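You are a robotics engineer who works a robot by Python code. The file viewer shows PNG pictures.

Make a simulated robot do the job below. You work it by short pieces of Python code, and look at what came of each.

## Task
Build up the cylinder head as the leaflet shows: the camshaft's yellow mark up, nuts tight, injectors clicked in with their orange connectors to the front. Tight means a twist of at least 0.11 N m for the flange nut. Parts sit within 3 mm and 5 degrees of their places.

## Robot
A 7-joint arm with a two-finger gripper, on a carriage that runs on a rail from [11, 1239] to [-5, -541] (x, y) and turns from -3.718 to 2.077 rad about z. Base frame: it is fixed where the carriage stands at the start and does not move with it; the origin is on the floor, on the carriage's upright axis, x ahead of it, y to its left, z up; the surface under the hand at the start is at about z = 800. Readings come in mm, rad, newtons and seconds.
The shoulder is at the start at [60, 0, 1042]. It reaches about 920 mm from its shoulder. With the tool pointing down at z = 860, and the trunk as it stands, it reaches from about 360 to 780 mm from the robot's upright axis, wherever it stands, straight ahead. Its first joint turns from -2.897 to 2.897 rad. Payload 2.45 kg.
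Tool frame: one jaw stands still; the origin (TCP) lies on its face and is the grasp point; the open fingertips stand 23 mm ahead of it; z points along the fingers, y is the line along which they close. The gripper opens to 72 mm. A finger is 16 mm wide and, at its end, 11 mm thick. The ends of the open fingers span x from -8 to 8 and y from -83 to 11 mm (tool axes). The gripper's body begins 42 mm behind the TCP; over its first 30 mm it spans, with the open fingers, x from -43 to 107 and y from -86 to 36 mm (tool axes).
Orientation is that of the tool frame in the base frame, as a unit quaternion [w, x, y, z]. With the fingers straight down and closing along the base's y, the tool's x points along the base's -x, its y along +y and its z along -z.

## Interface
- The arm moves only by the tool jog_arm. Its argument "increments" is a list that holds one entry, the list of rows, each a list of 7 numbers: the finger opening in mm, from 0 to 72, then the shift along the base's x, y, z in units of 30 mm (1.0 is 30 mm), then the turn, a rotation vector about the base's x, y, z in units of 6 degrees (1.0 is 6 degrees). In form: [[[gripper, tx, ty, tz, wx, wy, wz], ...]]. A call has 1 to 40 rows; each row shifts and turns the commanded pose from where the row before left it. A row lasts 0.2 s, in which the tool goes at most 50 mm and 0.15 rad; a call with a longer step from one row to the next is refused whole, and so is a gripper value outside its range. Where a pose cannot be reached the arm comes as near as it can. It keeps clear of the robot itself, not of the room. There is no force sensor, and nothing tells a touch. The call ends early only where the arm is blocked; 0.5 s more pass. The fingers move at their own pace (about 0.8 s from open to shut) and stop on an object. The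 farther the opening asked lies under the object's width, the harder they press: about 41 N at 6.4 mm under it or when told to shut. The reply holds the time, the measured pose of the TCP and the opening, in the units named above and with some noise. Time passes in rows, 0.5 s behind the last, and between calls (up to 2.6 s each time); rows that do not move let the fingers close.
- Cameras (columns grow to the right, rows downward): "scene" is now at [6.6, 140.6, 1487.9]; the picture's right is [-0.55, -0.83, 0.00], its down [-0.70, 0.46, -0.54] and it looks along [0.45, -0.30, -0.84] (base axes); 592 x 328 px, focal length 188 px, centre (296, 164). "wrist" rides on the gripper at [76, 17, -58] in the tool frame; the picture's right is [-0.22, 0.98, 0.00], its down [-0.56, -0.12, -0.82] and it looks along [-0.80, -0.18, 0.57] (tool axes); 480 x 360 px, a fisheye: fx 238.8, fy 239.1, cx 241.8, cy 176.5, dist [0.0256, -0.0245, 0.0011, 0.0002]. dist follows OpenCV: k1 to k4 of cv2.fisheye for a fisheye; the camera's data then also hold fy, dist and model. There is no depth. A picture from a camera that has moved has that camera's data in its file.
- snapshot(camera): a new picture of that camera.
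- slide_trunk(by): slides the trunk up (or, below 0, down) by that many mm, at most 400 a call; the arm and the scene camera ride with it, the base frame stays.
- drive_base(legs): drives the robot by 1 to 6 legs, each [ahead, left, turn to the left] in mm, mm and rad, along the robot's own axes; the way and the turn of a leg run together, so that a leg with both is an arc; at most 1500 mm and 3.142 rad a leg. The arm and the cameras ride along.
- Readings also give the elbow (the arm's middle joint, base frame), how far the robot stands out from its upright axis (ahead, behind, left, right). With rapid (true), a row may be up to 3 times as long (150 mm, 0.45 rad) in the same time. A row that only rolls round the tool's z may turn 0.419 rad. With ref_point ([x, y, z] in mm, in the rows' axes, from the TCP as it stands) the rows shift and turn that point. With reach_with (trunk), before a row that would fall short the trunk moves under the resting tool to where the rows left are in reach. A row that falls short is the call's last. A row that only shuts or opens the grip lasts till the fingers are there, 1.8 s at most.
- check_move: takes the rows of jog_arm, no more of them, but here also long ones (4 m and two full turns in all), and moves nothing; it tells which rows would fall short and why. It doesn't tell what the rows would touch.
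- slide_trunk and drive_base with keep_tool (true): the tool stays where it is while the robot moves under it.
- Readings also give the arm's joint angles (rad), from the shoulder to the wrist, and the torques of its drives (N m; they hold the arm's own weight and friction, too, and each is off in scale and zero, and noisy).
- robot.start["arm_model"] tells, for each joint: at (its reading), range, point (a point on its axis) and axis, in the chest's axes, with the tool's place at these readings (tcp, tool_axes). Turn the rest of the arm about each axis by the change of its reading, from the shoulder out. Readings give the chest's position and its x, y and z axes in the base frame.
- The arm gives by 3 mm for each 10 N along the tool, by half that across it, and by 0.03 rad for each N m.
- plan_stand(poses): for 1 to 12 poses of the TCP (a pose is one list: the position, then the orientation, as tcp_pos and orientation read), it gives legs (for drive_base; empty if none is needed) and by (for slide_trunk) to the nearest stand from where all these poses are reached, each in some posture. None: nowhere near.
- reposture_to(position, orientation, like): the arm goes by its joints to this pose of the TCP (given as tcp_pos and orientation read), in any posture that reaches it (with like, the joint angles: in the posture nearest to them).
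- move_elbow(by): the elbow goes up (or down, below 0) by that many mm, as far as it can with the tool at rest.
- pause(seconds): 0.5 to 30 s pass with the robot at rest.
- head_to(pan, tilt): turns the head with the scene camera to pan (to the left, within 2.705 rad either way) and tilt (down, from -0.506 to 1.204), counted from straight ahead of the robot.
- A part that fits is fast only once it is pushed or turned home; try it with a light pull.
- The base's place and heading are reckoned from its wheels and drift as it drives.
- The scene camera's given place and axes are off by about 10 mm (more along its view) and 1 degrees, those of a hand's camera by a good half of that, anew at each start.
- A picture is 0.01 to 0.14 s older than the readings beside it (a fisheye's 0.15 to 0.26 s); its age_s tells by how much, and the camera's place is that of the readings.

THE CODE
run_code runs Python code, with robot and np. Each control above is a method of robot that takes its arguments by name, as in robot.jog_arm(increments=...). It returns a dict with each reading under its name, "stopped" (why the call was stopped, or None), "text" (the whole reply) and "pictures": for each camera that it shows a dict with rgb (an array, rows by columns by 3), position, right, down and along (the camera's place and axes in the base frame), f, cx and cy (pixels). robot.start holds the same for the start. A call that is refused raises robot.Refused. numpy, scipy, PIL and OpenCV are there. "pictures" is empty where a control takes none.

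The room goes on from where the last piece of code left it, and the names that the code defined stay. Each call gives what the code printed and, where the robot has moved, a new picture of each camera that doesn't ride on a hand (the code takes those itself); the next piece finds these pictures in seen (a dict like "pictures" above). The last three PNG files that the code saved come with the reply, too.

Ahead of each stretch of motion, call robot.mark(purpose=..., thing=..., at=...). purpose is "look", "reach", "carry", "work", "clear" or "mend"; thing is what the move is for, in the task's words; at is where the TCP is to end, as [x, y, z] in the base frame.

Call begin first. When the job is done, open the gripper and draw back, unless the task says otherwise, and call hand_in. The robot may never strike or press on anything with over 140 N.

Request:
begin()

```text
The code runs in /workdir/runs/start0.
t: 0.0
tcp_pos: [425.8, -210.1, 1157.0]
orientation: [0.0, 0.0, 1.0, 0.0]
width: 71.9
joint angles: [0.775, 0.185, 0.295, 1.808, -0.445, 1.365, -0.848]
joint torques: [-0.13, -14.6, 0.92, -8.54, -0.24, 0.0, 0.0]
elbow: [148.6, -69.6, 1434.2]
trunk travel left (down, up): [-525.0, 65.0]
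robot x, y, heading: [2.3, -0.1, 0.001]
stands out: [490.0, 228.0, 1450.0, 752.0]
chest position: [-0.1, -0.1, 1041.8]
chest axes: [[1.0, 0.0, 0.0], [0.0, 1.0, 0.0], [0.0, 0.0, 1.0]]
head pan, tilt: [-0.583, 1.0]
at 0 s; pictures: scene
```

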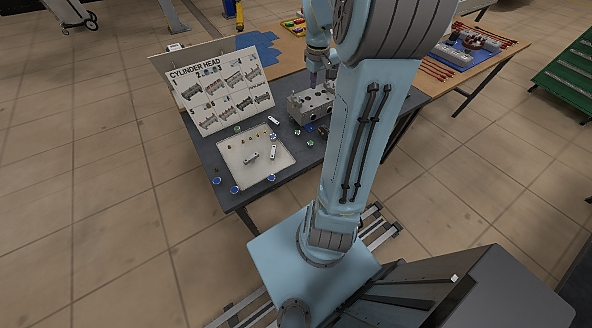

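```python
import os, json
from PIL import Image
print(os.getcwd())
print({k:(v if k!='pictures' else None) for k,v in robot.start.items()})
s=robot.snapshot(camera='scene'); w=robot.snapshot(camera='wrist')
print(s.keys()); print(w['text'])
ps=s['pictures']['scene']; pw=w['pictures']['wrist']
print({k:v for k,v in pw.items() if k!='rgb'})
print({k:v for k,v in ps.items() if k!='rgb'})
Image.fromarray(ps['rgb']).resize((1776,984),Image.LANCZOS).save('s.png')
Image.fromarray(pw['rgb']).resize((1440,1080),Image.LANCZOS).save('w.png')
```

```text
/workdir/runs/start0
{'stopped': None, 'text': 't: 0.0\ntcp_pos: [425.8, -210.1, 1157.0]\norientation: [0.0, 0.0, 1.0, 0.0]\nwidth: 71.9\njoint angles: [0.775, 0.185, 0.295, 1.808, -0.445, 1.365, -0.848]\njoint torques: [-0.13, -14.6, 0.92, -8.54, -0.24, 0.0, 0.0]\nelbow: [148.6, -69.6, 1434.2]\ntrunk travel left (down, up): [-525.0, 65.0]\nrobot x, y, heading: [2.3, -0.1, 0.001]\nstands out: [490.0, 228.0, 1450.0, 752.0]\nchest position: [-0.1, -0.1, 1041.8]\nchest axes: [[1.0, 0.0, 0.0], [0.0, 1.0, 0.0], [0.0, 0.0, 1.0]]\nhead pan, tilt: [-0.583, 1.0]', 't': 0.0, 'tcp_pos': [425.8, -210.1, 1157.0], 'orientation': [0.0, 0.0, 1.0, 0.0], 'width': 71.9, 'joint angles': [0.775, 0.185, 0.295, 1.808, -0.445, 1.365, -0.848], 'joint torques': [-0.13, -14.6, 0.92, -8.54, -0.24, 0.0, 0.0], 'elbow': [148.6, -69.6, 1434.2], 'trunk travel left (down, up)': [-525.0, 65.0], 'robot x, y, heading': [2.3, -0.1, 0.001], 'stands out': [490.0, 228.0, 1450.0, 752.0], 'chest position': [-0.1, -0.1, 1041.8], 'chest axes': [[1.0, 0.0, 0.0], [0.0, 1.0, 0.0], [0.0, 0.0, 1.0]], 'head pan, tilt': [-0.583, 1.0], 'pictures': None, 'arm_model': {'at': [0.7744, 0.18535, 0.29409, 1.80886, -0.44471, 1.3652, -0.84736], 'range': [[-2.86234, 2.86234], [-1.46608, 2.05949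], [-2.56563, 2.56563], [0.03491, 2.56563], [-2.86234, 2.86234], [-2.86234, 2.86234], [-3.00197, 3.00197]], 'point': [[60.0, 0.0, -168.4], [60.0, 0.0, 0.0], [76.0, -15.7, 119.7], [147.0, -69.6, 392.2], [244.8, -120.7, 385.3], [425.4, -210.5, 296.5], [425.4, -210.5, 226.5]], 'axis': [[0.0, 0.0, -1.0], [0.6993, 0.7148, 0.0], [0.1318, -0.1289, 0.9829], [0.4656, 0.8834, 0.0534], [0.8194, -0.4075, -0.4032], [0.6493, 0.5729, -0.5002], [0.0, -0.0001, -1.0]], 'slides': [False, False, False, False, False, False, False], 'tcp': [425.4, -210.5, 114.9], 'tool_axes': [[-1.0, 0.0003, 0.0], [0.0003, 1.0, -0.0001], [0.0, -0.0001, -1.0]]}}
dict_keys(['stopped', 'text', 'taken', 'pictures'])
taken
{'position': array([ 350. , -194.9, 1215.2]), 'right': array([2.183e-01, 9.759e-01, 5.000e-04]), 'down': array([ 0.5605, -0.1258,  0.8185]), 'along': array([ 0.7988, -0.1783, -0.5745]), 'f': 238.8, 'cx': 241.8, 'cy': 176.5, 'fy': 239.1, 'dist': array([ 0.0256, -0.0245,  0.0011,  0.0002]), 'model': 'fisheye', 'age_s': 0.241}
{'position': array([   6.6,  140.6, 1487.9]), 'right': array([-0.5507, -0.8347,  0.    ]), 'down': array([-0.7028,  0.4637, -0.5395]), 'along': array([ 0.4503, -0.2971, -0.842 ]), 'f': 188.0, 'cx': 296.0, 'cy': 164.0, 'age_s': 0.029}
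at 0 s; pictures: s.png, w.png
```

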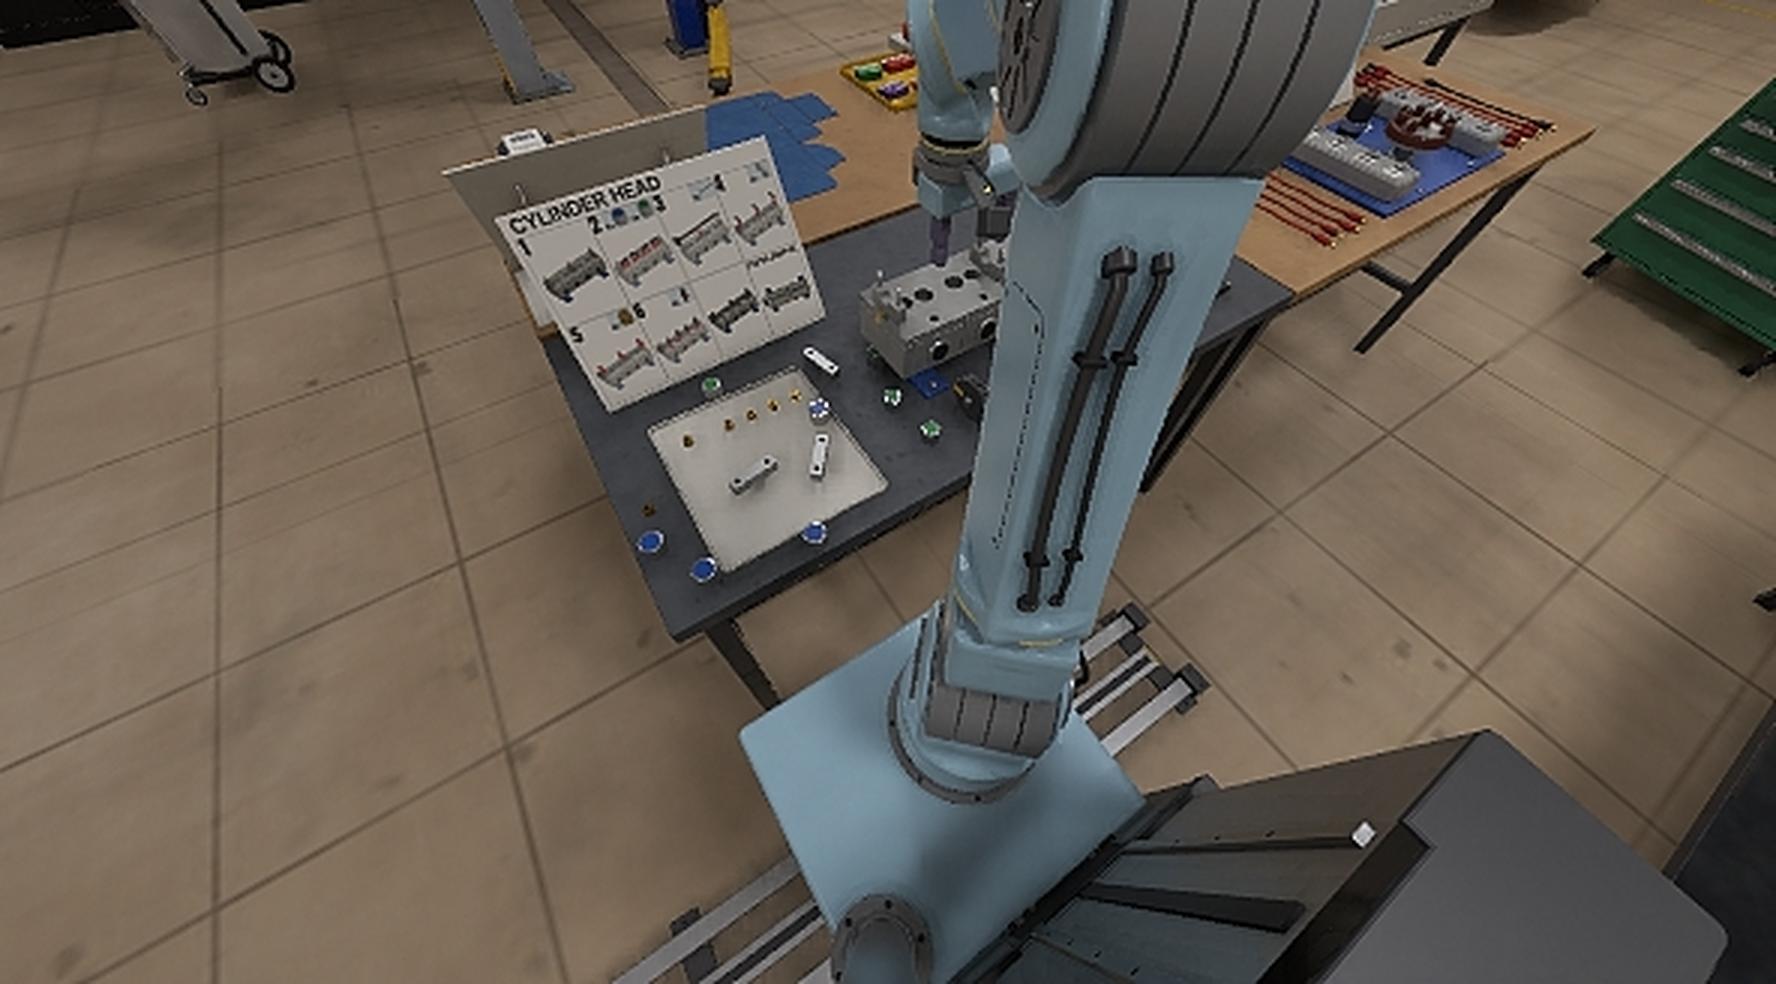

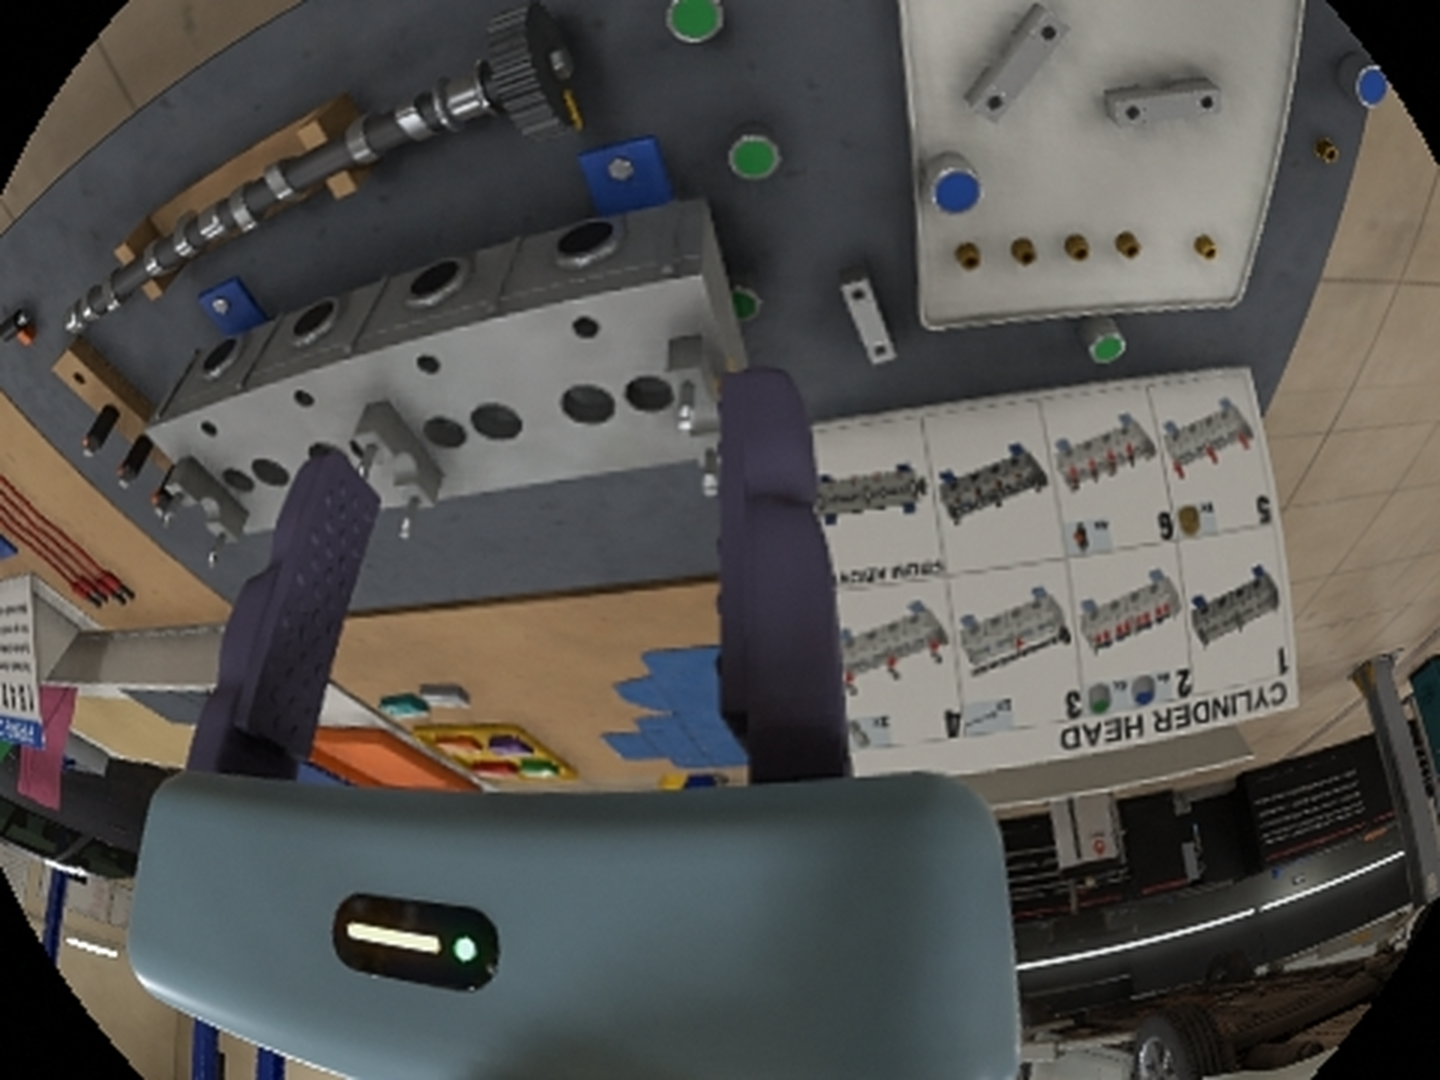

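```python
helpers = r'''
import numpy as np, cv2, pickle, os
from PIL import Image, ImageDraw
from scipy.spatial.transform import Rotation as Rot
def camR(p): return np.array([p['right'],p['down'],p['along']],float)
def project(p,P):
    P=np.asarray(P,float); sh=P.shape[:-1]
    c=(P.reshape(-1,3)-np.asarray(p['position']))@camR(p).T
    if p.get('model')=='fisheye':
        r=np.hypot(c[:,0],c[:,1]); th=np.arctan2(r,c[:,2]); k=p['dist']
        td=th*(1+k[0]*th**2+k[1]*th**4+k[2]*th**6+k[3]*th**8)
        td=np.where(th>1.6,50,td)
        s=td/np.maximum(r,1e-9)
        u=p['f']*c[:,0]*s+p['cx']; v=p['fy']*c[:,1]*s+p['cy']
    else:
        z=np.maximum(c[:,2],1e-6)
        u=p['f']*c[:,0]/z+p['cx']; v=p['f']*c[:,1]/z+p['cy']
    return np.stack([u,v],-1).reshape(*sh,2)
def ray(p,u,v):
    if p.get('model')=='fisheye':
        x=(u-p['cx'])/p['f']; y=(v-p['cy'])/p['fy']; td=np.hypot(x,y); th=td; k=p['dist']
        for _ in range(20):
            f=th*(1+k[0]*th**2+k[1]*th**4+k[2]*th**6+k[3]*th**8)-td
            df=1+3*k[0]*th**2+5*k[1]*th**4+7*k[2]*th**6+9*k[3]*th**8
            th-=f/df
        s=np.sin(th)/max(td,1e-9); d=np.array([x*s,y*s,np.cos(th)])
    else:
        d=np.array([(u-p['cx'])/p['f'],(v-p['cy'])/p['f'],1.]); d/=np.linalg.norm(d)
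    return camR(p).T@d
def onz(p,u,v,z):
    d=ray(p,u,v); o=np.asarray(p['position'],float); return o+d*(z-o[2])/d[2]
def tri(obs):
    A=np.zeros((3,3)); b=np.zeros(3)
    for p,u,v in obs:
        d=ray(p,u,v); M=np.eye(3)-np.outer(d,d); A+=M; b+=M@np.asarray(p['position'],float)
    X=np.linalg.solve(A,b)
    res=[float(np.linalg.norm(project(p,X)-[u,v])) for p,u,v in obs]
    return X,res
def warp(p,P,interp=cv2.INTER_CUBIC):
    uv=project(p,P).astype(np.float32)
    return cv2.remap(np.asarray(p['rgb']).astype(np.float32),uv[...,0],uv[...,1],interp).clip(0,255).astype(np.uint8)
def ortho(p,z,x0,x1,y0,y1,s=3,grid=20):
    # picture: up = +x, left = +y
    xs=x1-(np.arange(int((x1-x0)*s))+.5)/s; ys=y1-(np.arange(int((y1-y0)*s))+.5)/s
    X,Y=np.meshgrid(xs,ys,indexing='ij')
    im=Image.fromarray(warp(p,np.stack([X,Y,np.full_like(X,z)],-1)))
    if grid:
        d=ImageDraw.Draw(im,'RGBA')
        for x in np.arange(np.ceil(x0/grid)*grid,x1,grid):
            r=(x1-x)*s; d.line([(0,r),(im.width,r)],fill=(255,255,0,55)); d.text((2,r),'%d'%x,fill=(255,255,0,255))
        for y in np.arange(np.ceil(y0/grid)*grid,y1,grid):
            c=(y1-y)*s; d.line([(c,0),(c,im.height)],fill=(255,255,0,55)); d.text((c+2,2),'%d'%y,fill=(255,255,0,255))
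    return im
def view(p,T,half=60,n=900,up=(0,0,1)):
    # virtual pinhole picture that looks at T; half = half width in mm at T
    o=np.asarray(p['position'],float); T=np.asarray(T,float); a=T-o; a/=np.linalg.norm(a)
    r=np.cross(a,up); r/=np.linalg.norm(r); dn=np.cross(a,r)
    t=(np.arange(n)+.5-n/2)/(n/2)*half
    P=T+t[None,:,None]*r+t[:,None,None]*dn
    return Image.fromarray(warp(p,P))
def crop(p,u0,v0,u1,v1,s=6,tick=10):
    us=u0+(np.arange(int((u1-u0)*s))+.5)/s; vs=v0+(np.arange(int((v1-v0)*s))+.5)/s
    U,V=np.meshgrid(us,vs)
    im=Image.fromarray(cv2.remap(np.asarray(p['rgb']).astype(np.float32),U.astype(np.float32),V.astype(np.float32),cv2.INTER_CUBIC).clip(0,255).astype(np.uint8))
    if tick:
        d=ImageDraw.Draw(im,'RGBA')
        for u in np.arange(np.ceil(u0/tick)*tick,u1,tick):
            c=(u-u0)*s; d.line([(c,0),(c,im.height)],fill=(255,255,0,45)); d.text((c+2,2),'%d'%u,fill=(255,255,0,255))
        for v in np.arange(np.ceil(v0/tick)*tick,v1,tick):
            c=(v-v0)*s; d.line([(0,c),(im.width,c)],fill=(255,255,0,45)); d.text((2,c),'%d'%v,fill=(255,255,0,255))
    return im
'''
open('helpers.py','w').write(helpers); exec(helpers)
def snap(cam='wrist',n=6):
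    ps=[robot.snapshot(camera=cam)['pictures'][cam] for _ in range(n)]
    p=dict(ps[-1]); p['rgb']=np.mean([q['rgb'].astype(np.float32) for q in ps],0)
    for k in ['position','right','down','along']: p[k]=np.mean([q[k] for q in ps],0)
    p['sd']=np.std([q['position'] for q in ps],0)
    return p
W0=snap('wrist',12); S0=snap('scene',12)
print(W0['sd'],S0['sd'])
ortho(W0,800,220,720,-650,250,s=2,grid=50).save('a.png')
ortho(S0,800,220,720,-650,250,s=2,grid=50).save('b.png')
crop(W0,265,115,440,260,s=8,tick=0).rotate(180).save('c.png')
```

```text
[0.00000000e+00 5.68434189e-14 2.27373675e-13] [8.88178420e-16 2.84217094e-14 2.27373675e-13]
at 0 s; pictures: a.png, b.png, c.png
```

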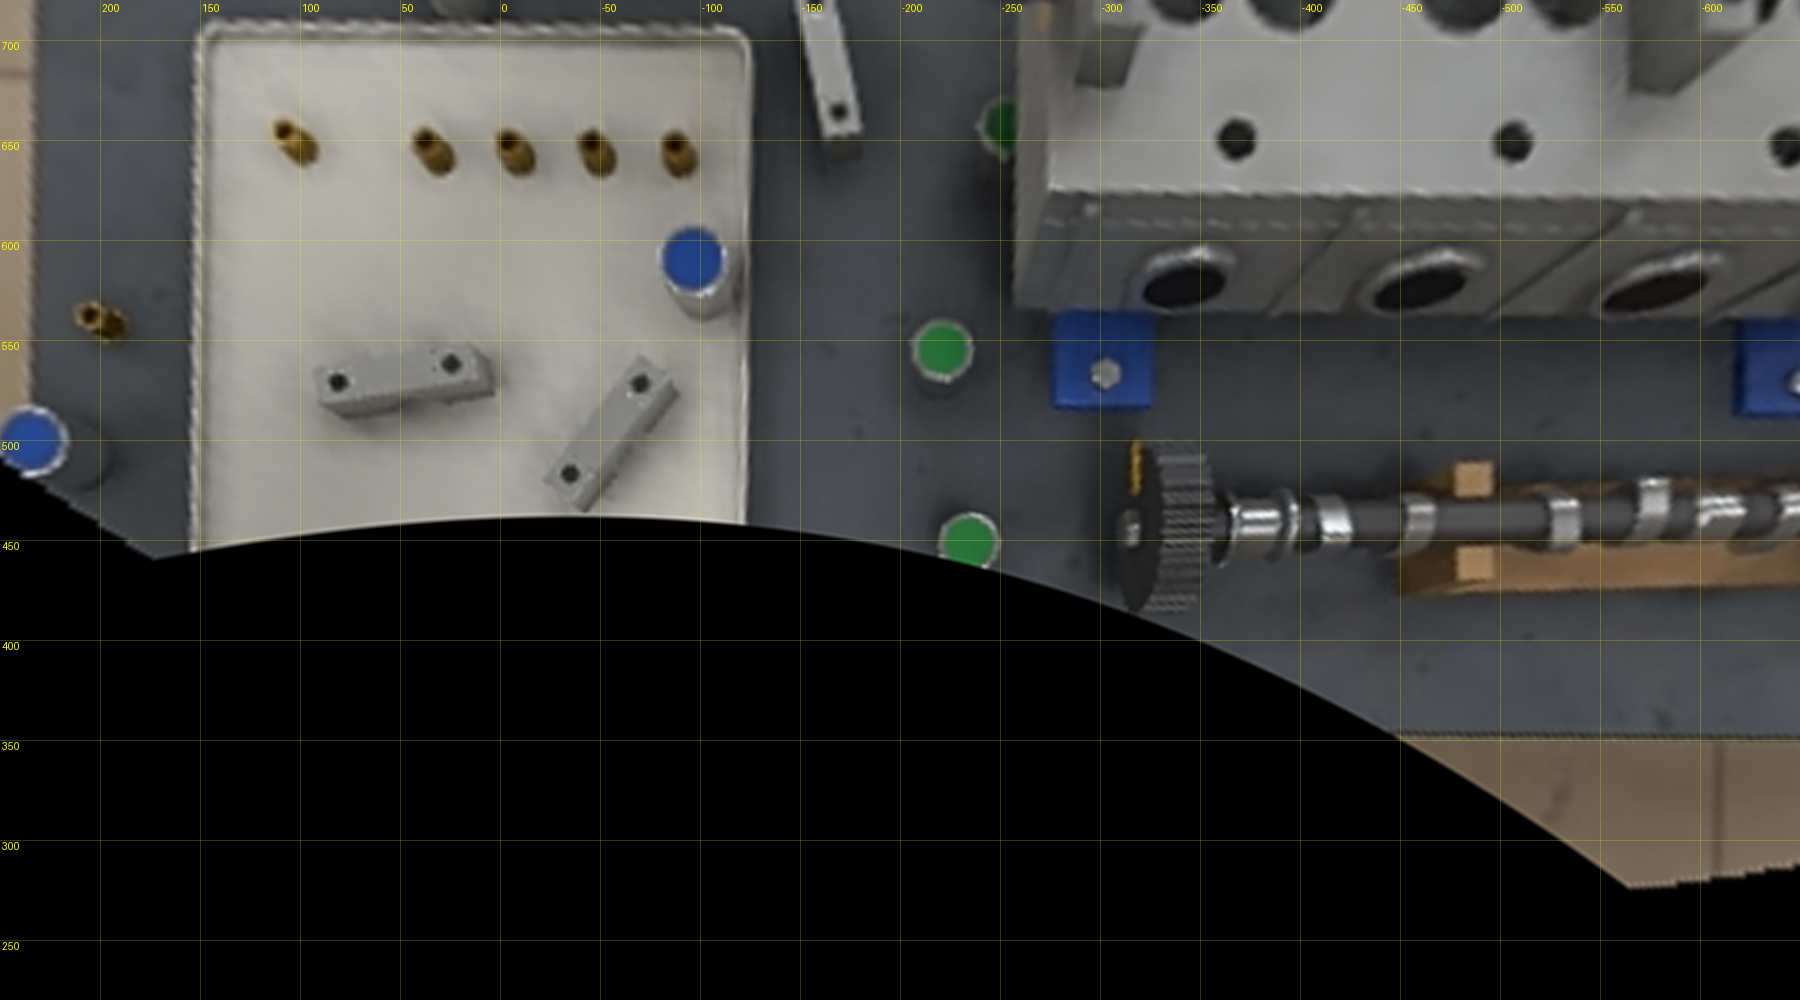

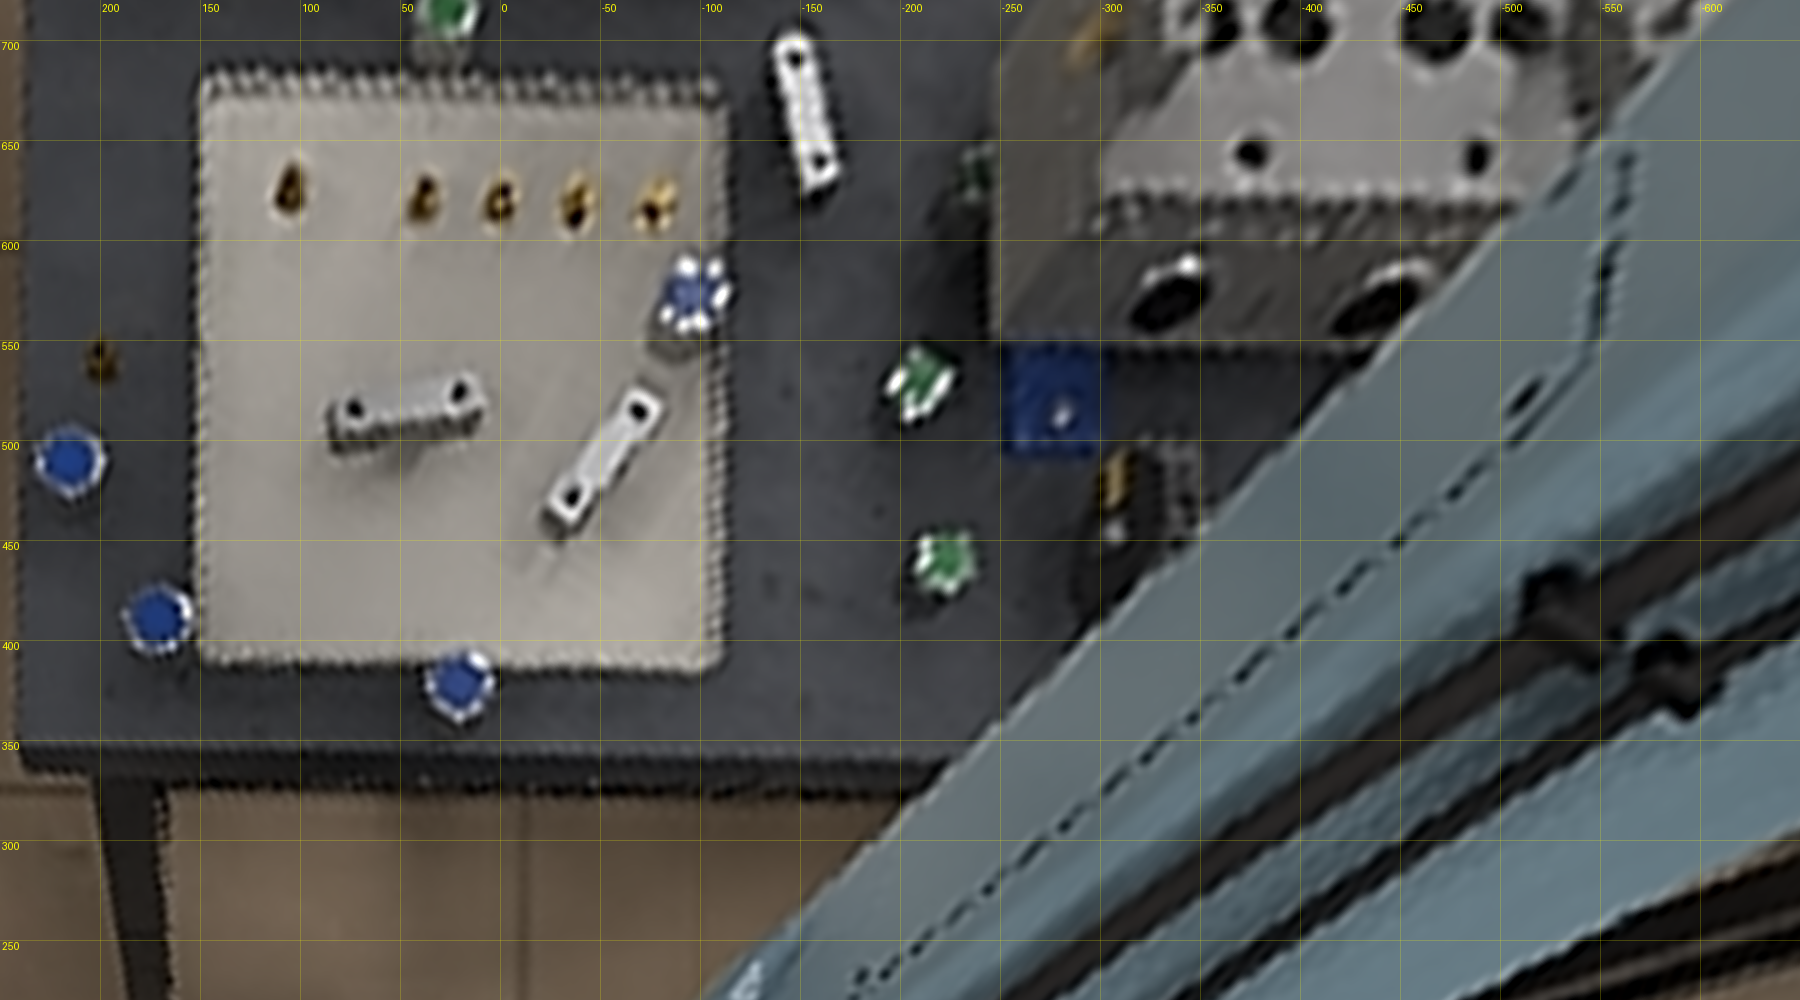

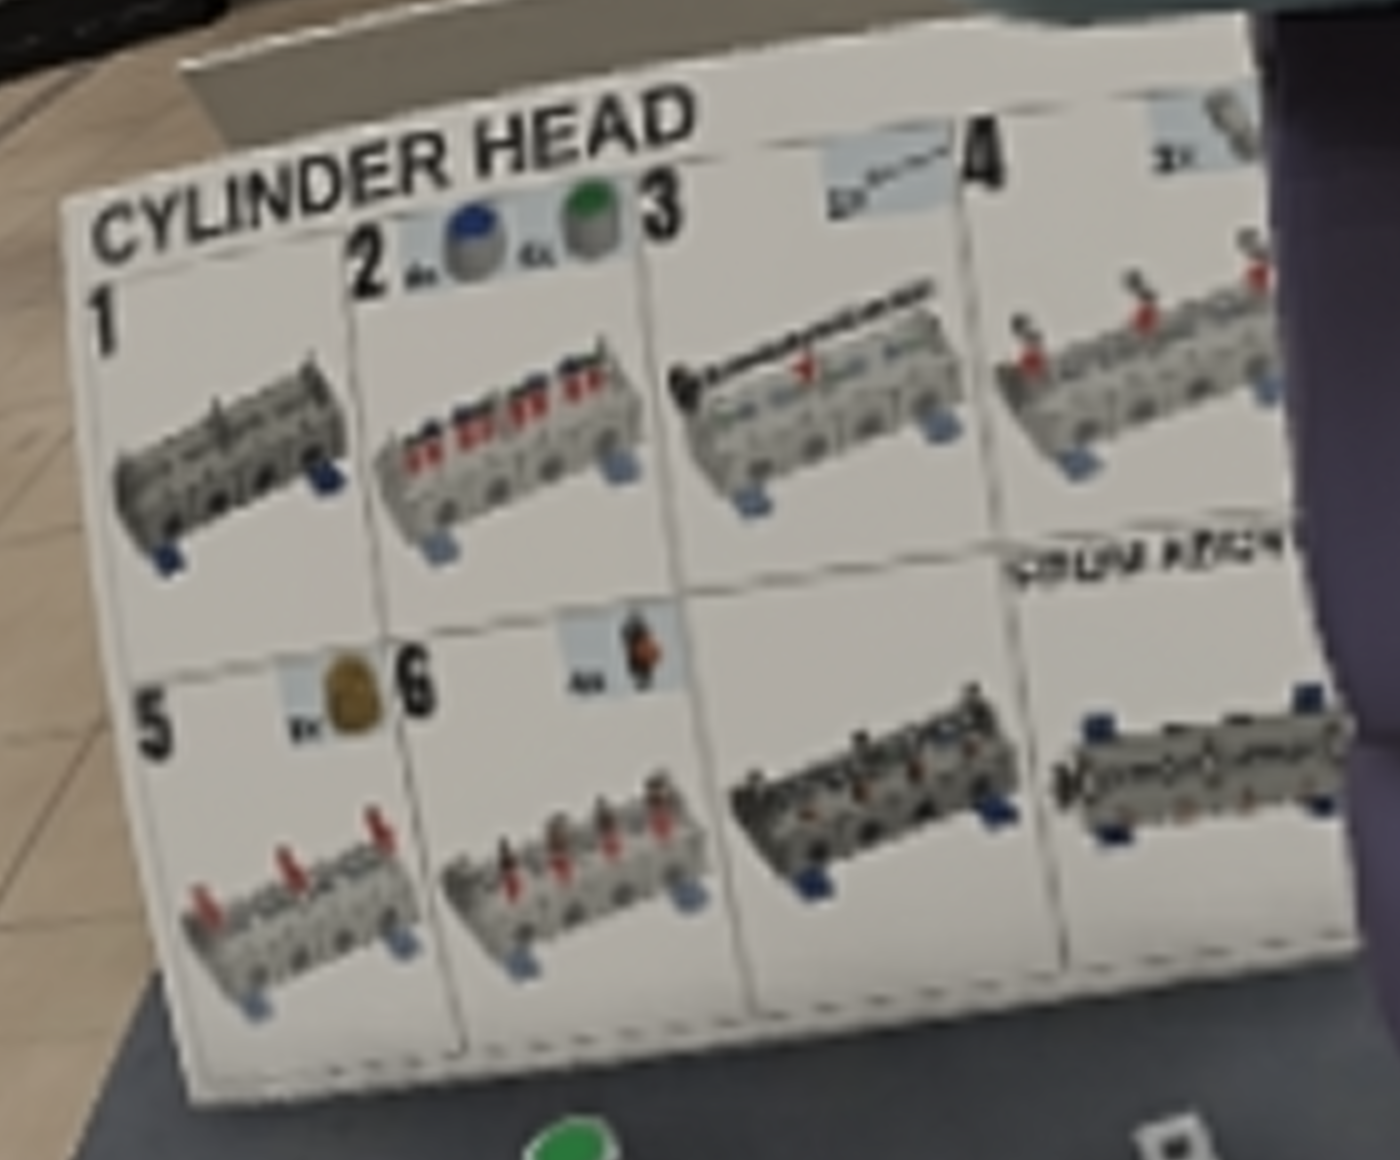

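```python
crop(W0,220,0,480,140,s=7).save('a.png')
crop(W0,0,0,260,200,s=7).save('b.png')
crop(S0,200,75,340,205,s=10).save('c.png')
```

```text
at 0 s; pictures: a.png, b.png, c.png
```

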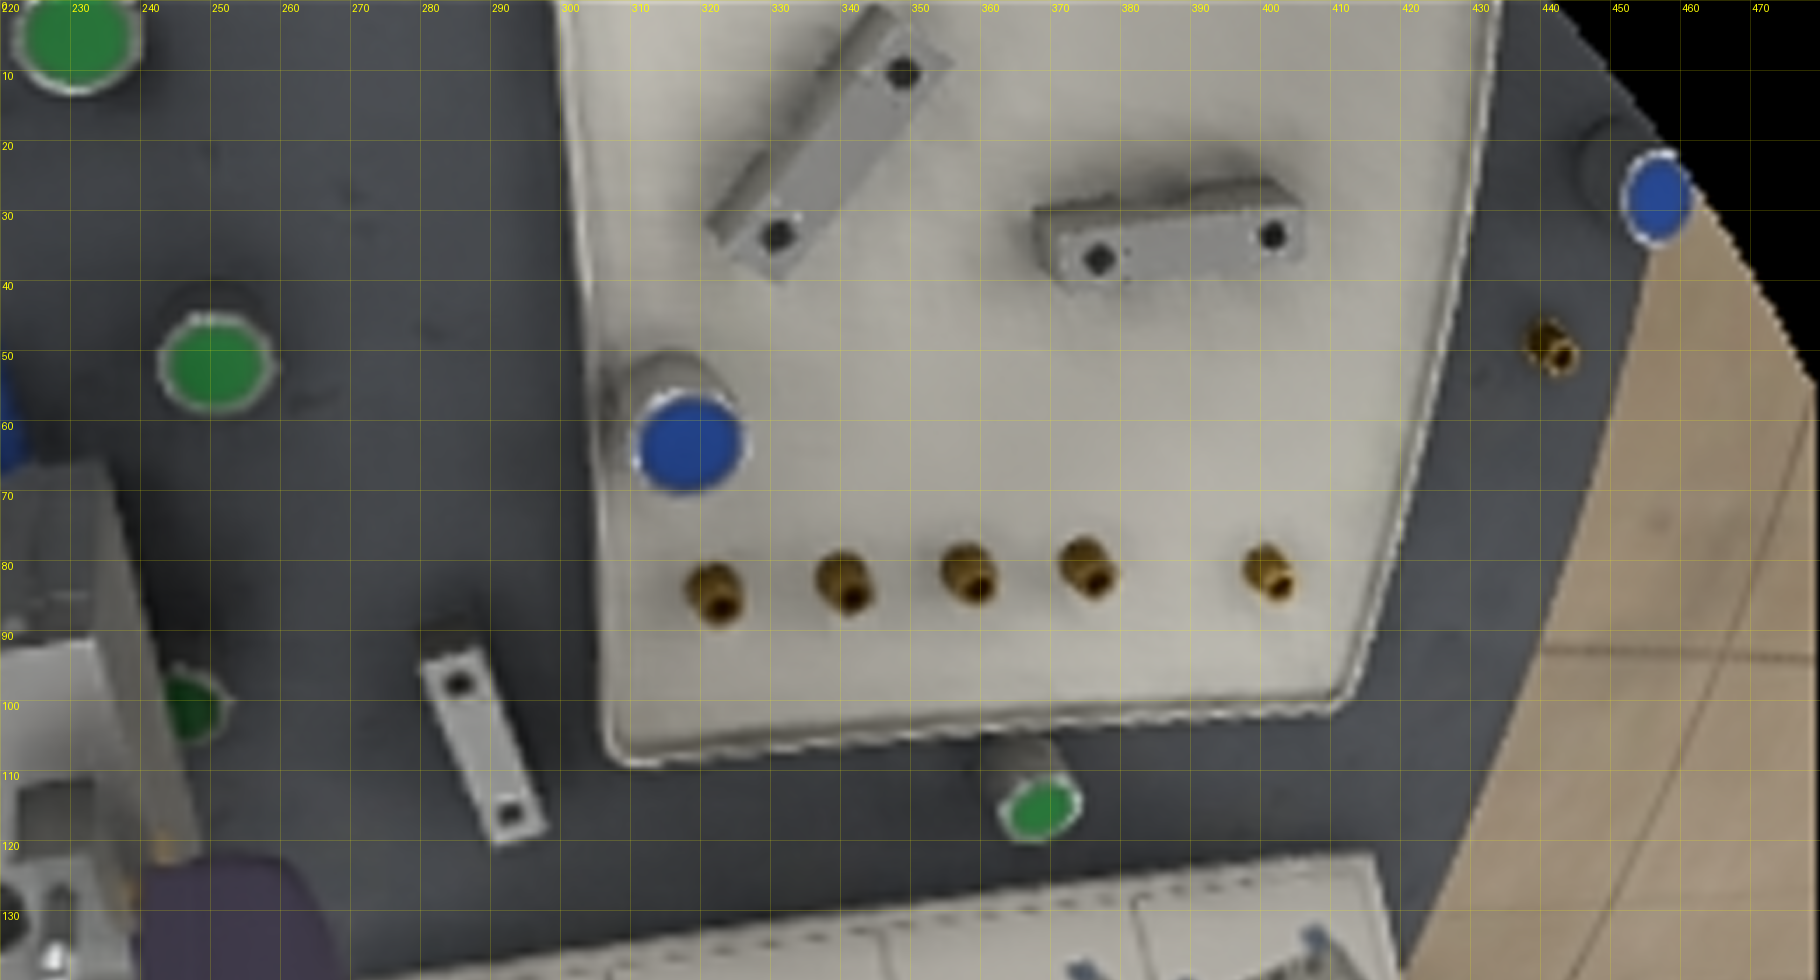

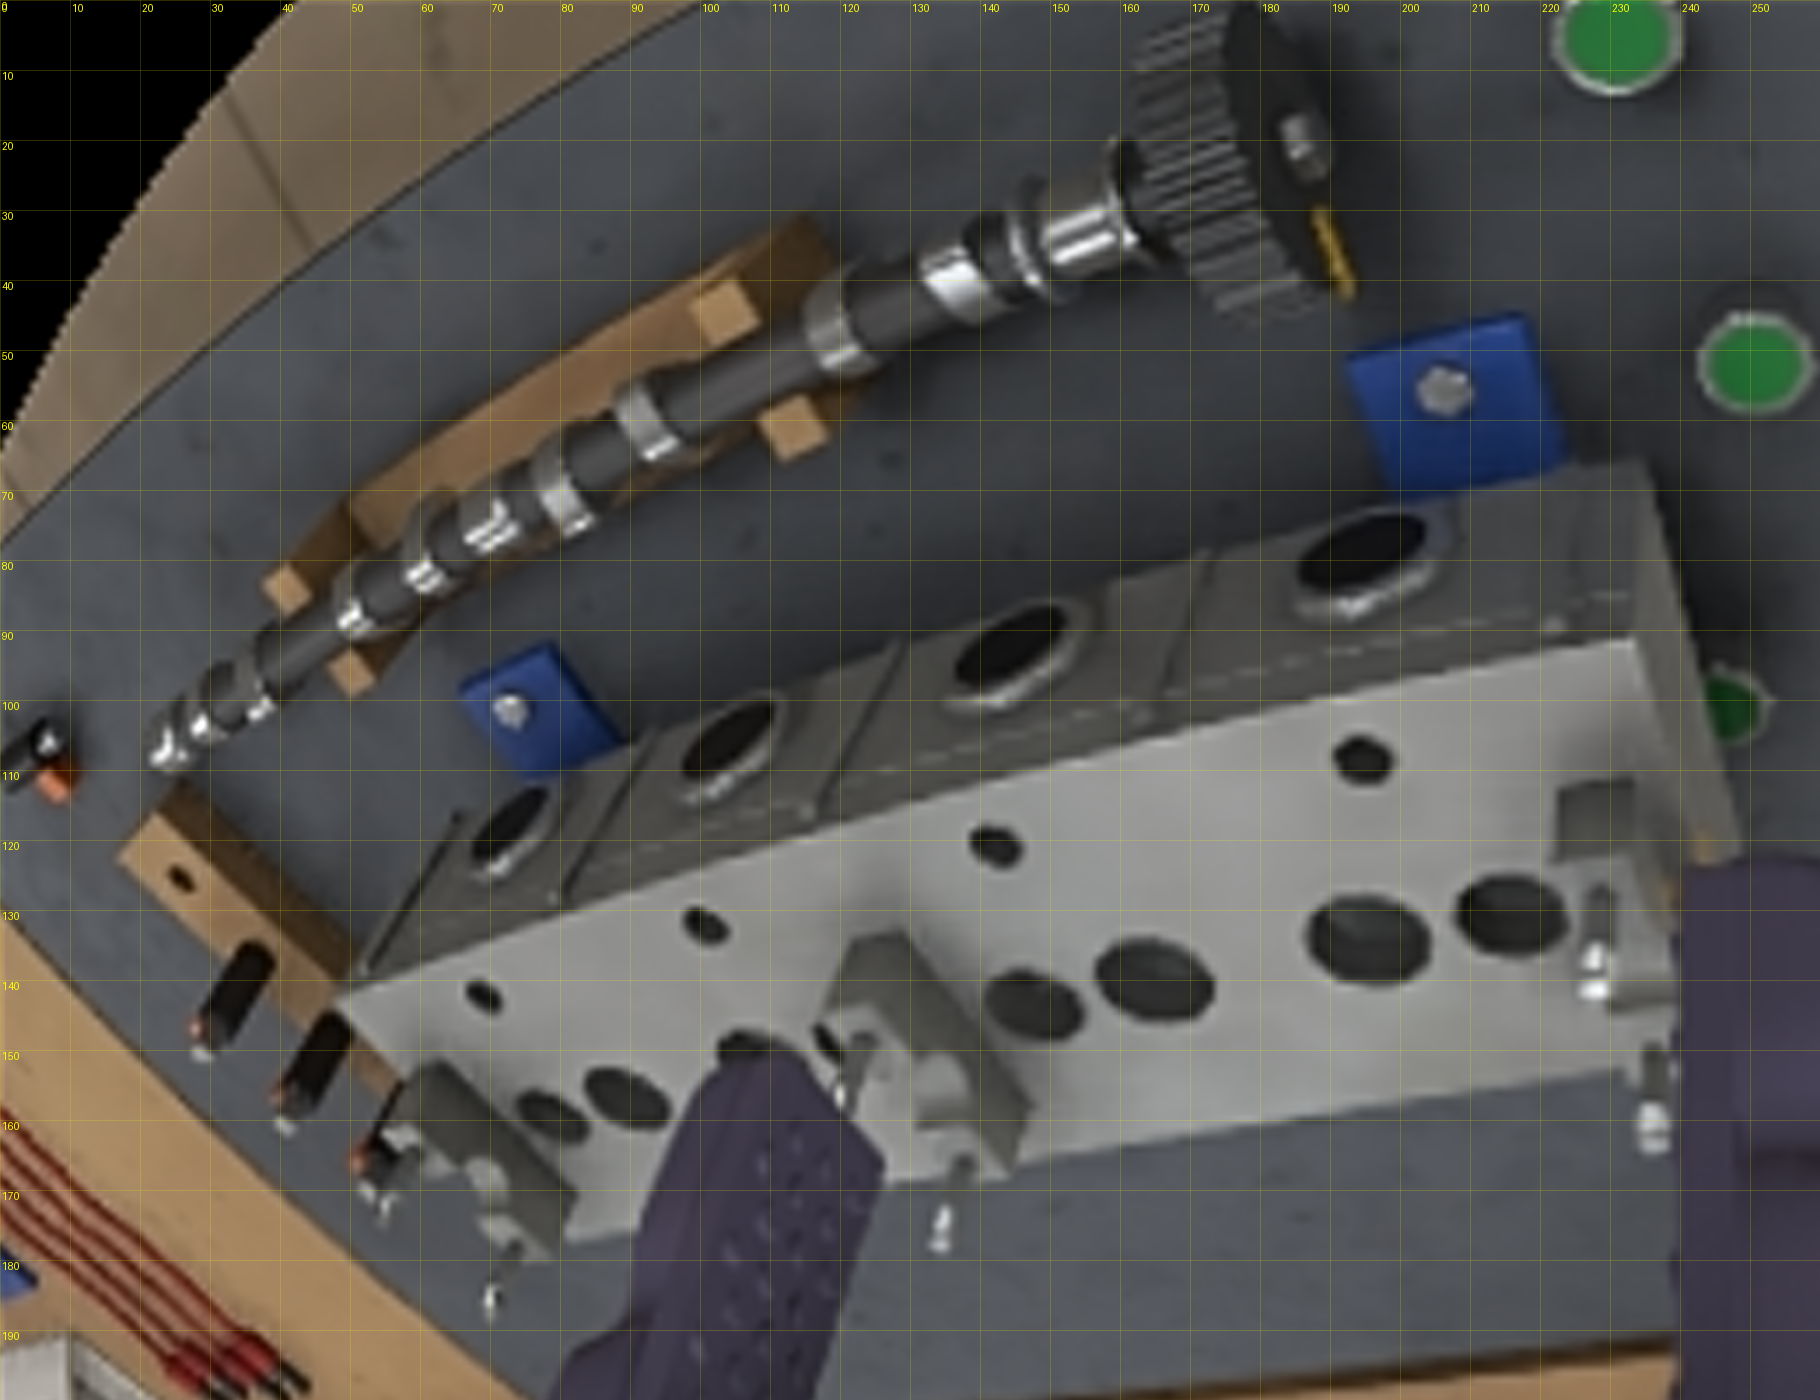

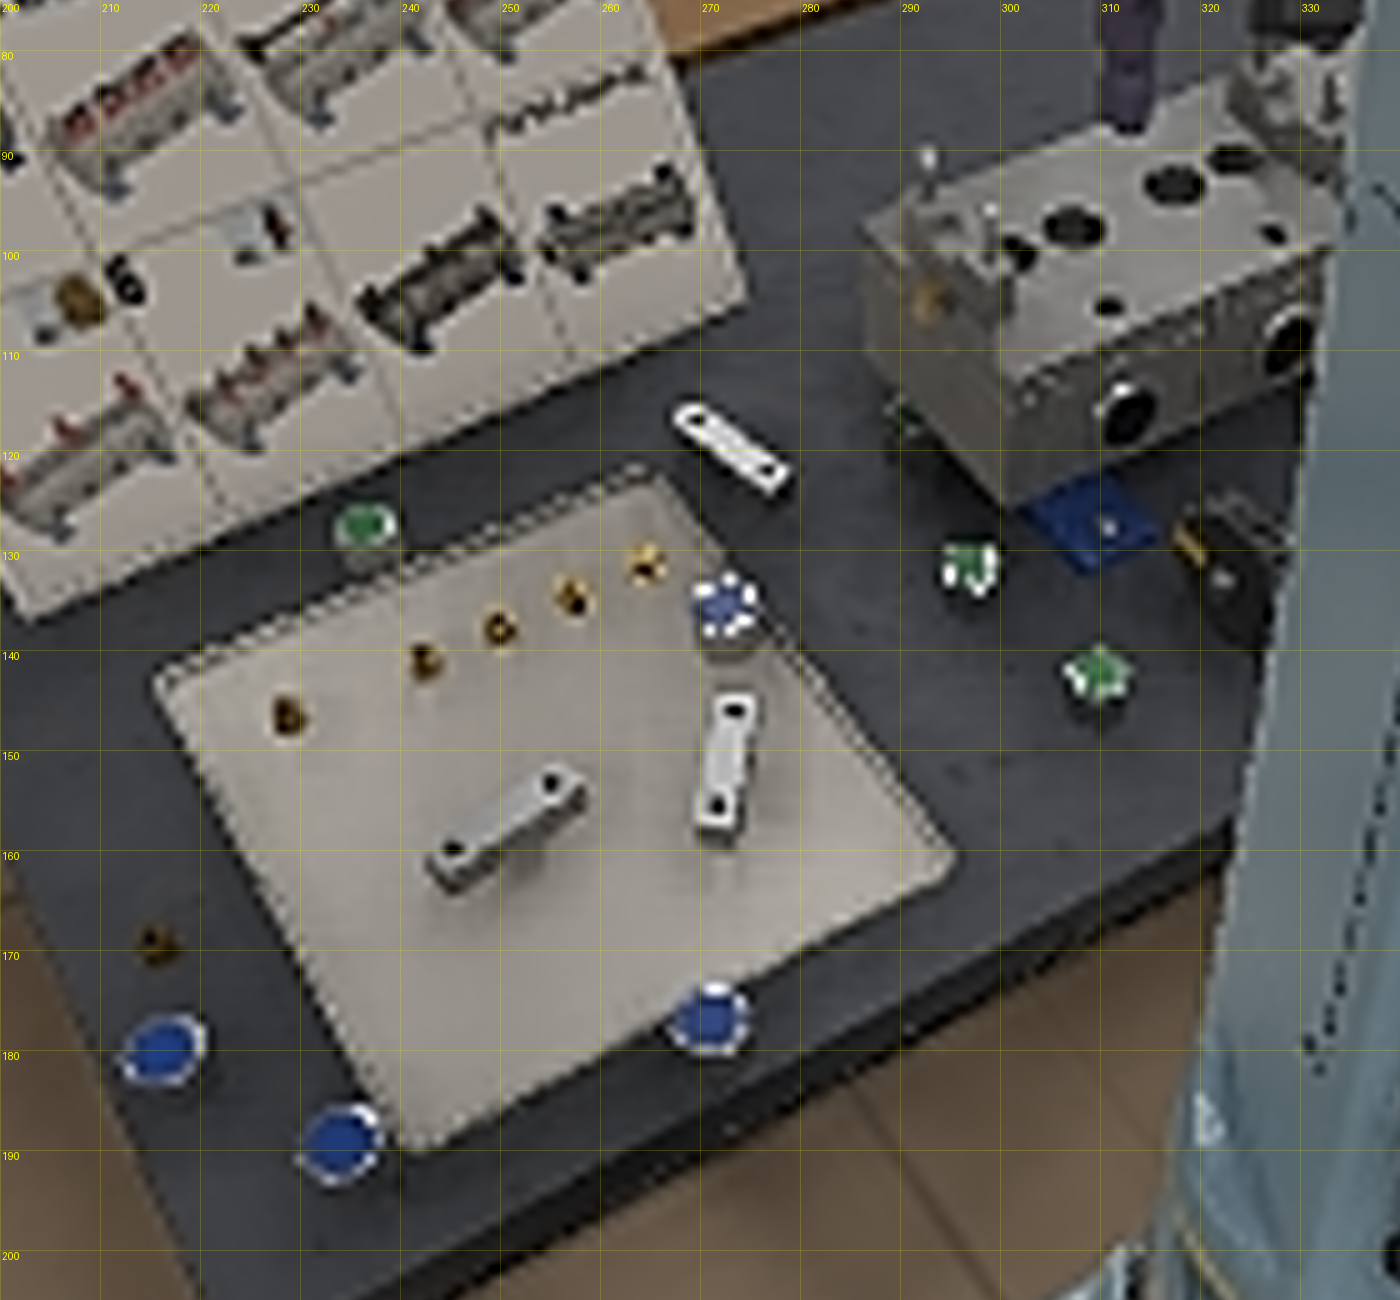

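```python
np.set_printoptions(precision=2,suppress=True,linewidth=160)
pairs={'G1':((231,5),(309.8,142.3)),'G2':((250.6,52),(297,131.5)),'G4':((368.3,115.3),(236.3,127.6)),
'B1':((318.6,63.3),(272.5,135.5)),'B4':((456.6,28.4),(216.2,180)),
'cAa':((349,10.3),(271.8,155.5)),'cAb':((331,33.6),(273.4,146)),'cBa':((377,36.8),(255.1,153.3)),'cBb':((401.7,33.5),(245.2,159.8)),
'cCa':((285.6,97.4),(276.7,122)),'cCb':((293,116.2),(269.6,116.9)),
'bolt':((206.4,55.7),(311,127.8)),'i1':((194.8,108.6),(311,105.6)),'i2':((142.3,121),(327.3,98.3)),
'b2':((195.6,134.3),(307.4,97.6)),'b3':((165,140),(317.5,93.5)),'b4':((147.8,143.7),(323.3,91)),
'hc':((233.3,91.3),(300.5,112)),'lf':((415.6,122),(202.8,137)),'gear':((185,19),(322.3,133)),'tc':((412,101),(215.3,143))}
for k,(a,b) in pairs.items():
    X,r=tri([(W0,*a),(S0,*b)]); print(k,X,np.round(r,1))
```

```text
G1 [ 454.44 -236.34  775.48] [0.6 0.2]
G2 [ 556.54 -225.22  768.3 ] [1.5 0.6]
G4 [731.26  26.55 799.03] [4. 2.]
B1 [585.08 -98.21 794.86] [3.4 1.4]
B4 [489.9  216.53 810.59] [3.  1.5]
cAa [479.82 -36.26 795.39] [2.6 1. ]
cAb [526.55 -70.59 791.4 ] [2.6 1. ]
cBa [532.2   21.41 798.09] [3.1 1.3]
cBb [521.16  74.59 802.69] [3.1 1.4]
cCa [ 671.5  -170.17  776.25] [3.5 1.5]
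cCb [ 725.31 -157.47  779.18] [4.  1.8]
bolt [ 559.76 -320.24  735.93] [0.6 0.3]
i1 [ 629.41 -360.68  821.18] [2.1 0.9]
i2 [ 683.56 -536.2   753.99] [1.8 0.9]
b2 [ 698.95 -385.59  819.64] [3.2 1.4]
b3 [ 771.34 -520.26  742.3 ] [1.6 0.8]
b4 [ 857.6  -652.41  652.23] [0.5 0.3]
hc [ 584.   -263.99  858.02] [1.5 0.6]
lf [776.57 187.37 789.2 ] [4.2 2.5]
gear [ 455.64 -315.34  792.72] [2.3 0.8]
tc [702.25 150.14 790.77] [3.9 2.1]
at 0 s; pictures: none, as the robot has not moved
```

```python
h2=r'''
R0=np.diag([-1.,1,-1])
def Rz(a): return Rot.from_euler('z',a,degrees=True).as_matrix()
def RY(yaw,tilt=0): return Rz(yaw)@Rot.from_euler('y',-tilt,degrees=True).as_matrix()@R0   # tilt>0: fingertips lean away from the camera
def q2R(q): return Rot.from_quat([q[1],q[2],q[3],q[0]]).as_matrix()
def R2q(R):
    q=Rot.from_matrix(R).as_quat(); return [float(q[3]),float(q[0]),float(q[1]),float(q[2])]
def yawof(R): 
    return np.degrees(np.arctan2(-R[0,1],R[1,1]))
class St: pass
def upd(r):
    st.last=r; st.pos=np.array(r['tcp_pos'],float); st.R=q2R(r['orientation']); st.w=r['width']; st.q=np.array(r['joint angles']); st.tau=np.array(r['joint torques'])
    st.log.append({k:v for k,v in r.items() if k not in('pictures','text')})
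def rep():
    e=Rot.from_matrix(st.R@st.cR.T).as_rotvec()
    print('t %.1f'%st.last['t'],'pos',st.pos,'err',st.pos-st.cp,'yaw %.1f'%yawof(st.R),'rerr',np.degrees(e),'w',st.w,'\n  q',st.q,'tau',st.tau,'stop',st.last['stopped'])
def plan(wps,v=42.,w=7.5,grip=None,gspan=(0,1),blend=25.,ease=True,start=None):
    # wps: list of (pos,R or None); smooth rows; v mm per row, w degrees per row
    p0,Rs=(st.cp,st.cR) if start is None else start
    P=[np.array(p0,float)]; RR=[Rs]
    for p,R in wps: P.append(np.array(p,float)); RR.append(RR[-1] if R is None else R)
    vs=v if np.ndim(v) else [v]*len(wps)
    T=[0.]
    for i in range(len(wps)):
        a=np.degrees(np.linalg.norm(Rot.from_matrix(RR[i+1]@RR[i].T).as_rotvec()))
        T.append(T[-1]+max(np.linalg.norm(P[i+1]-P[i])/vs[i],a/w,1e-3))
    T=np.array(T); P=np.array(P)
    # unwrapped rotation, piecewise
    def pose(t):
        t=min(max(t,0),T[-1]); i=min(np.searchsorted(T,t,side='right')-1,len(wps)-1); f=(t-T[i])/(T[i+1]-T[i])
        rv=Rot.from_matrix(RR[i+1]@RR[i].T).as_rotvec()
        return P[i]+f*(P[i+1]-P[i]),Rot.from_rotvec(rv*f).as_matrix()@RR[i]
    L=T[-1]
    if ease and L>1.0:
        n=int(np.ceil(L+1.2)); sp=np.ones(n)
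        sp[0]=sp[-1]=0.4
        while (L/sp.sum())>1.0: n+=1; sp=np.ones(n); sp[0]=sp[-1]=0.4
        ts=np.cumsum(sp)/sp.sum()*L
    else:
        n=max(1,int(np.ceil(L))); ts=np.arange(1,n+1)/n*L
    poses=[pose(t) for t in ts]
    rows=[]; pp,pR=P[0],RR[0]; g0=st.g; g1=g0 if grip is None else grip
    for k,(p,R) in enumerate(poses):
        g=g1 if (k+1)/n>gspan[0] else g0
        rows.append([float(g)]+list((p-pp)/30)+list(np.degrees(Rot.from_matrix(R@pR.T).as_rotvec())/6)); pp,pR=p,R
    return [[float(x) for x in r] for r in rows]
def run(rows,quiet=False,**kw):
    for i in range(0,len(rows),40):
        ch=rows[i:i+40]
        r=robot.jog_arm(increments=[ch],**kw)
        for row in ch:
            st.cp=st.cp+np.array(row[1:4])*30; st.cR=Rot.from_rotvec(np.radians(np.array(row[4:7])*6)).as_matrix()@st.cR; st.g=row[0]
        upd(r)
        if r['stopped']:
            print('STOPPED',r['text']); break
    if not quiet: rep()
    return r
def go(p,R=None,via=(),quiet=False,**kw):
    return run(plan(list(via)+[(p,R)],**kw),quiet=quiet)
def grip(g,n=1,quiet=False): return run([[float(g),0,0,0,0,0,0]]*n,quiet=quiet)
def chk(rows):
    r=robot.check_move(increments=[rows]); print(r['text'])
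def mark(purpose,thing,at): robot.mark(purpose=purpose,thing=thing,at=[float(x) for x in at])
def shot(name,n=6):
    p=snap('wrist',n); p['tcp']=st.pos.copy(); p['R']=st.R.copy(); p['cp']=st.cp.copy(); p['cR']=st.cR.copy(); p['w']=st.w; p['stand']=st.stand; p['q']=st.q.copy(); p['name']=name
    PIC[name]=p; pickle.dump(p,open('pic_%s.pkl'%name,'wb')); return p
def full(p,s=3): return Image.fromarray(np.asarray(p['rgb']).clip(0,255).astype(np.uint8)).resize((480*s,360*s),Image.BICUBIC)
'''
open('h2.py','w').write(h2); exec(h2)
st=St(); st.log=[]; upd(robot.start); st.cp=st.pos.copy(); st.cR=R0.copy(); st.g=72.; st.stand=0; PIC={}
W0=shot('w0',12)
mark('reach','green tappet',[540,-90,1090])
go([540,-90,1090],R0)
p=shot('w1',8); print(p['position'],camR(p),p['age_s'])
full(p).save('a.png')
```

```text
t 1.7 pos [ 540.5  -90.8 1090.3] err [ 0.5 -0.8  0.3] yaw -0.0 rerr [0.   0.11 0.  ] w 71.9 
  q [ 0.45  0.41  0.35  1.71 -0.5   1.23 -0.38] tau [  0.14 -19.37   1.84  -7.86  -0.16  -0.04   0.01] stop None
[ 463.9  -74.7 1146.8] [[ 0.22  0.98 -0.  ]
 [ 0.56 -0.12  0.82]
 [ 0.8  -0.18 -0.57]] 0.247
at 2 s; pictures: scene, a.png
```

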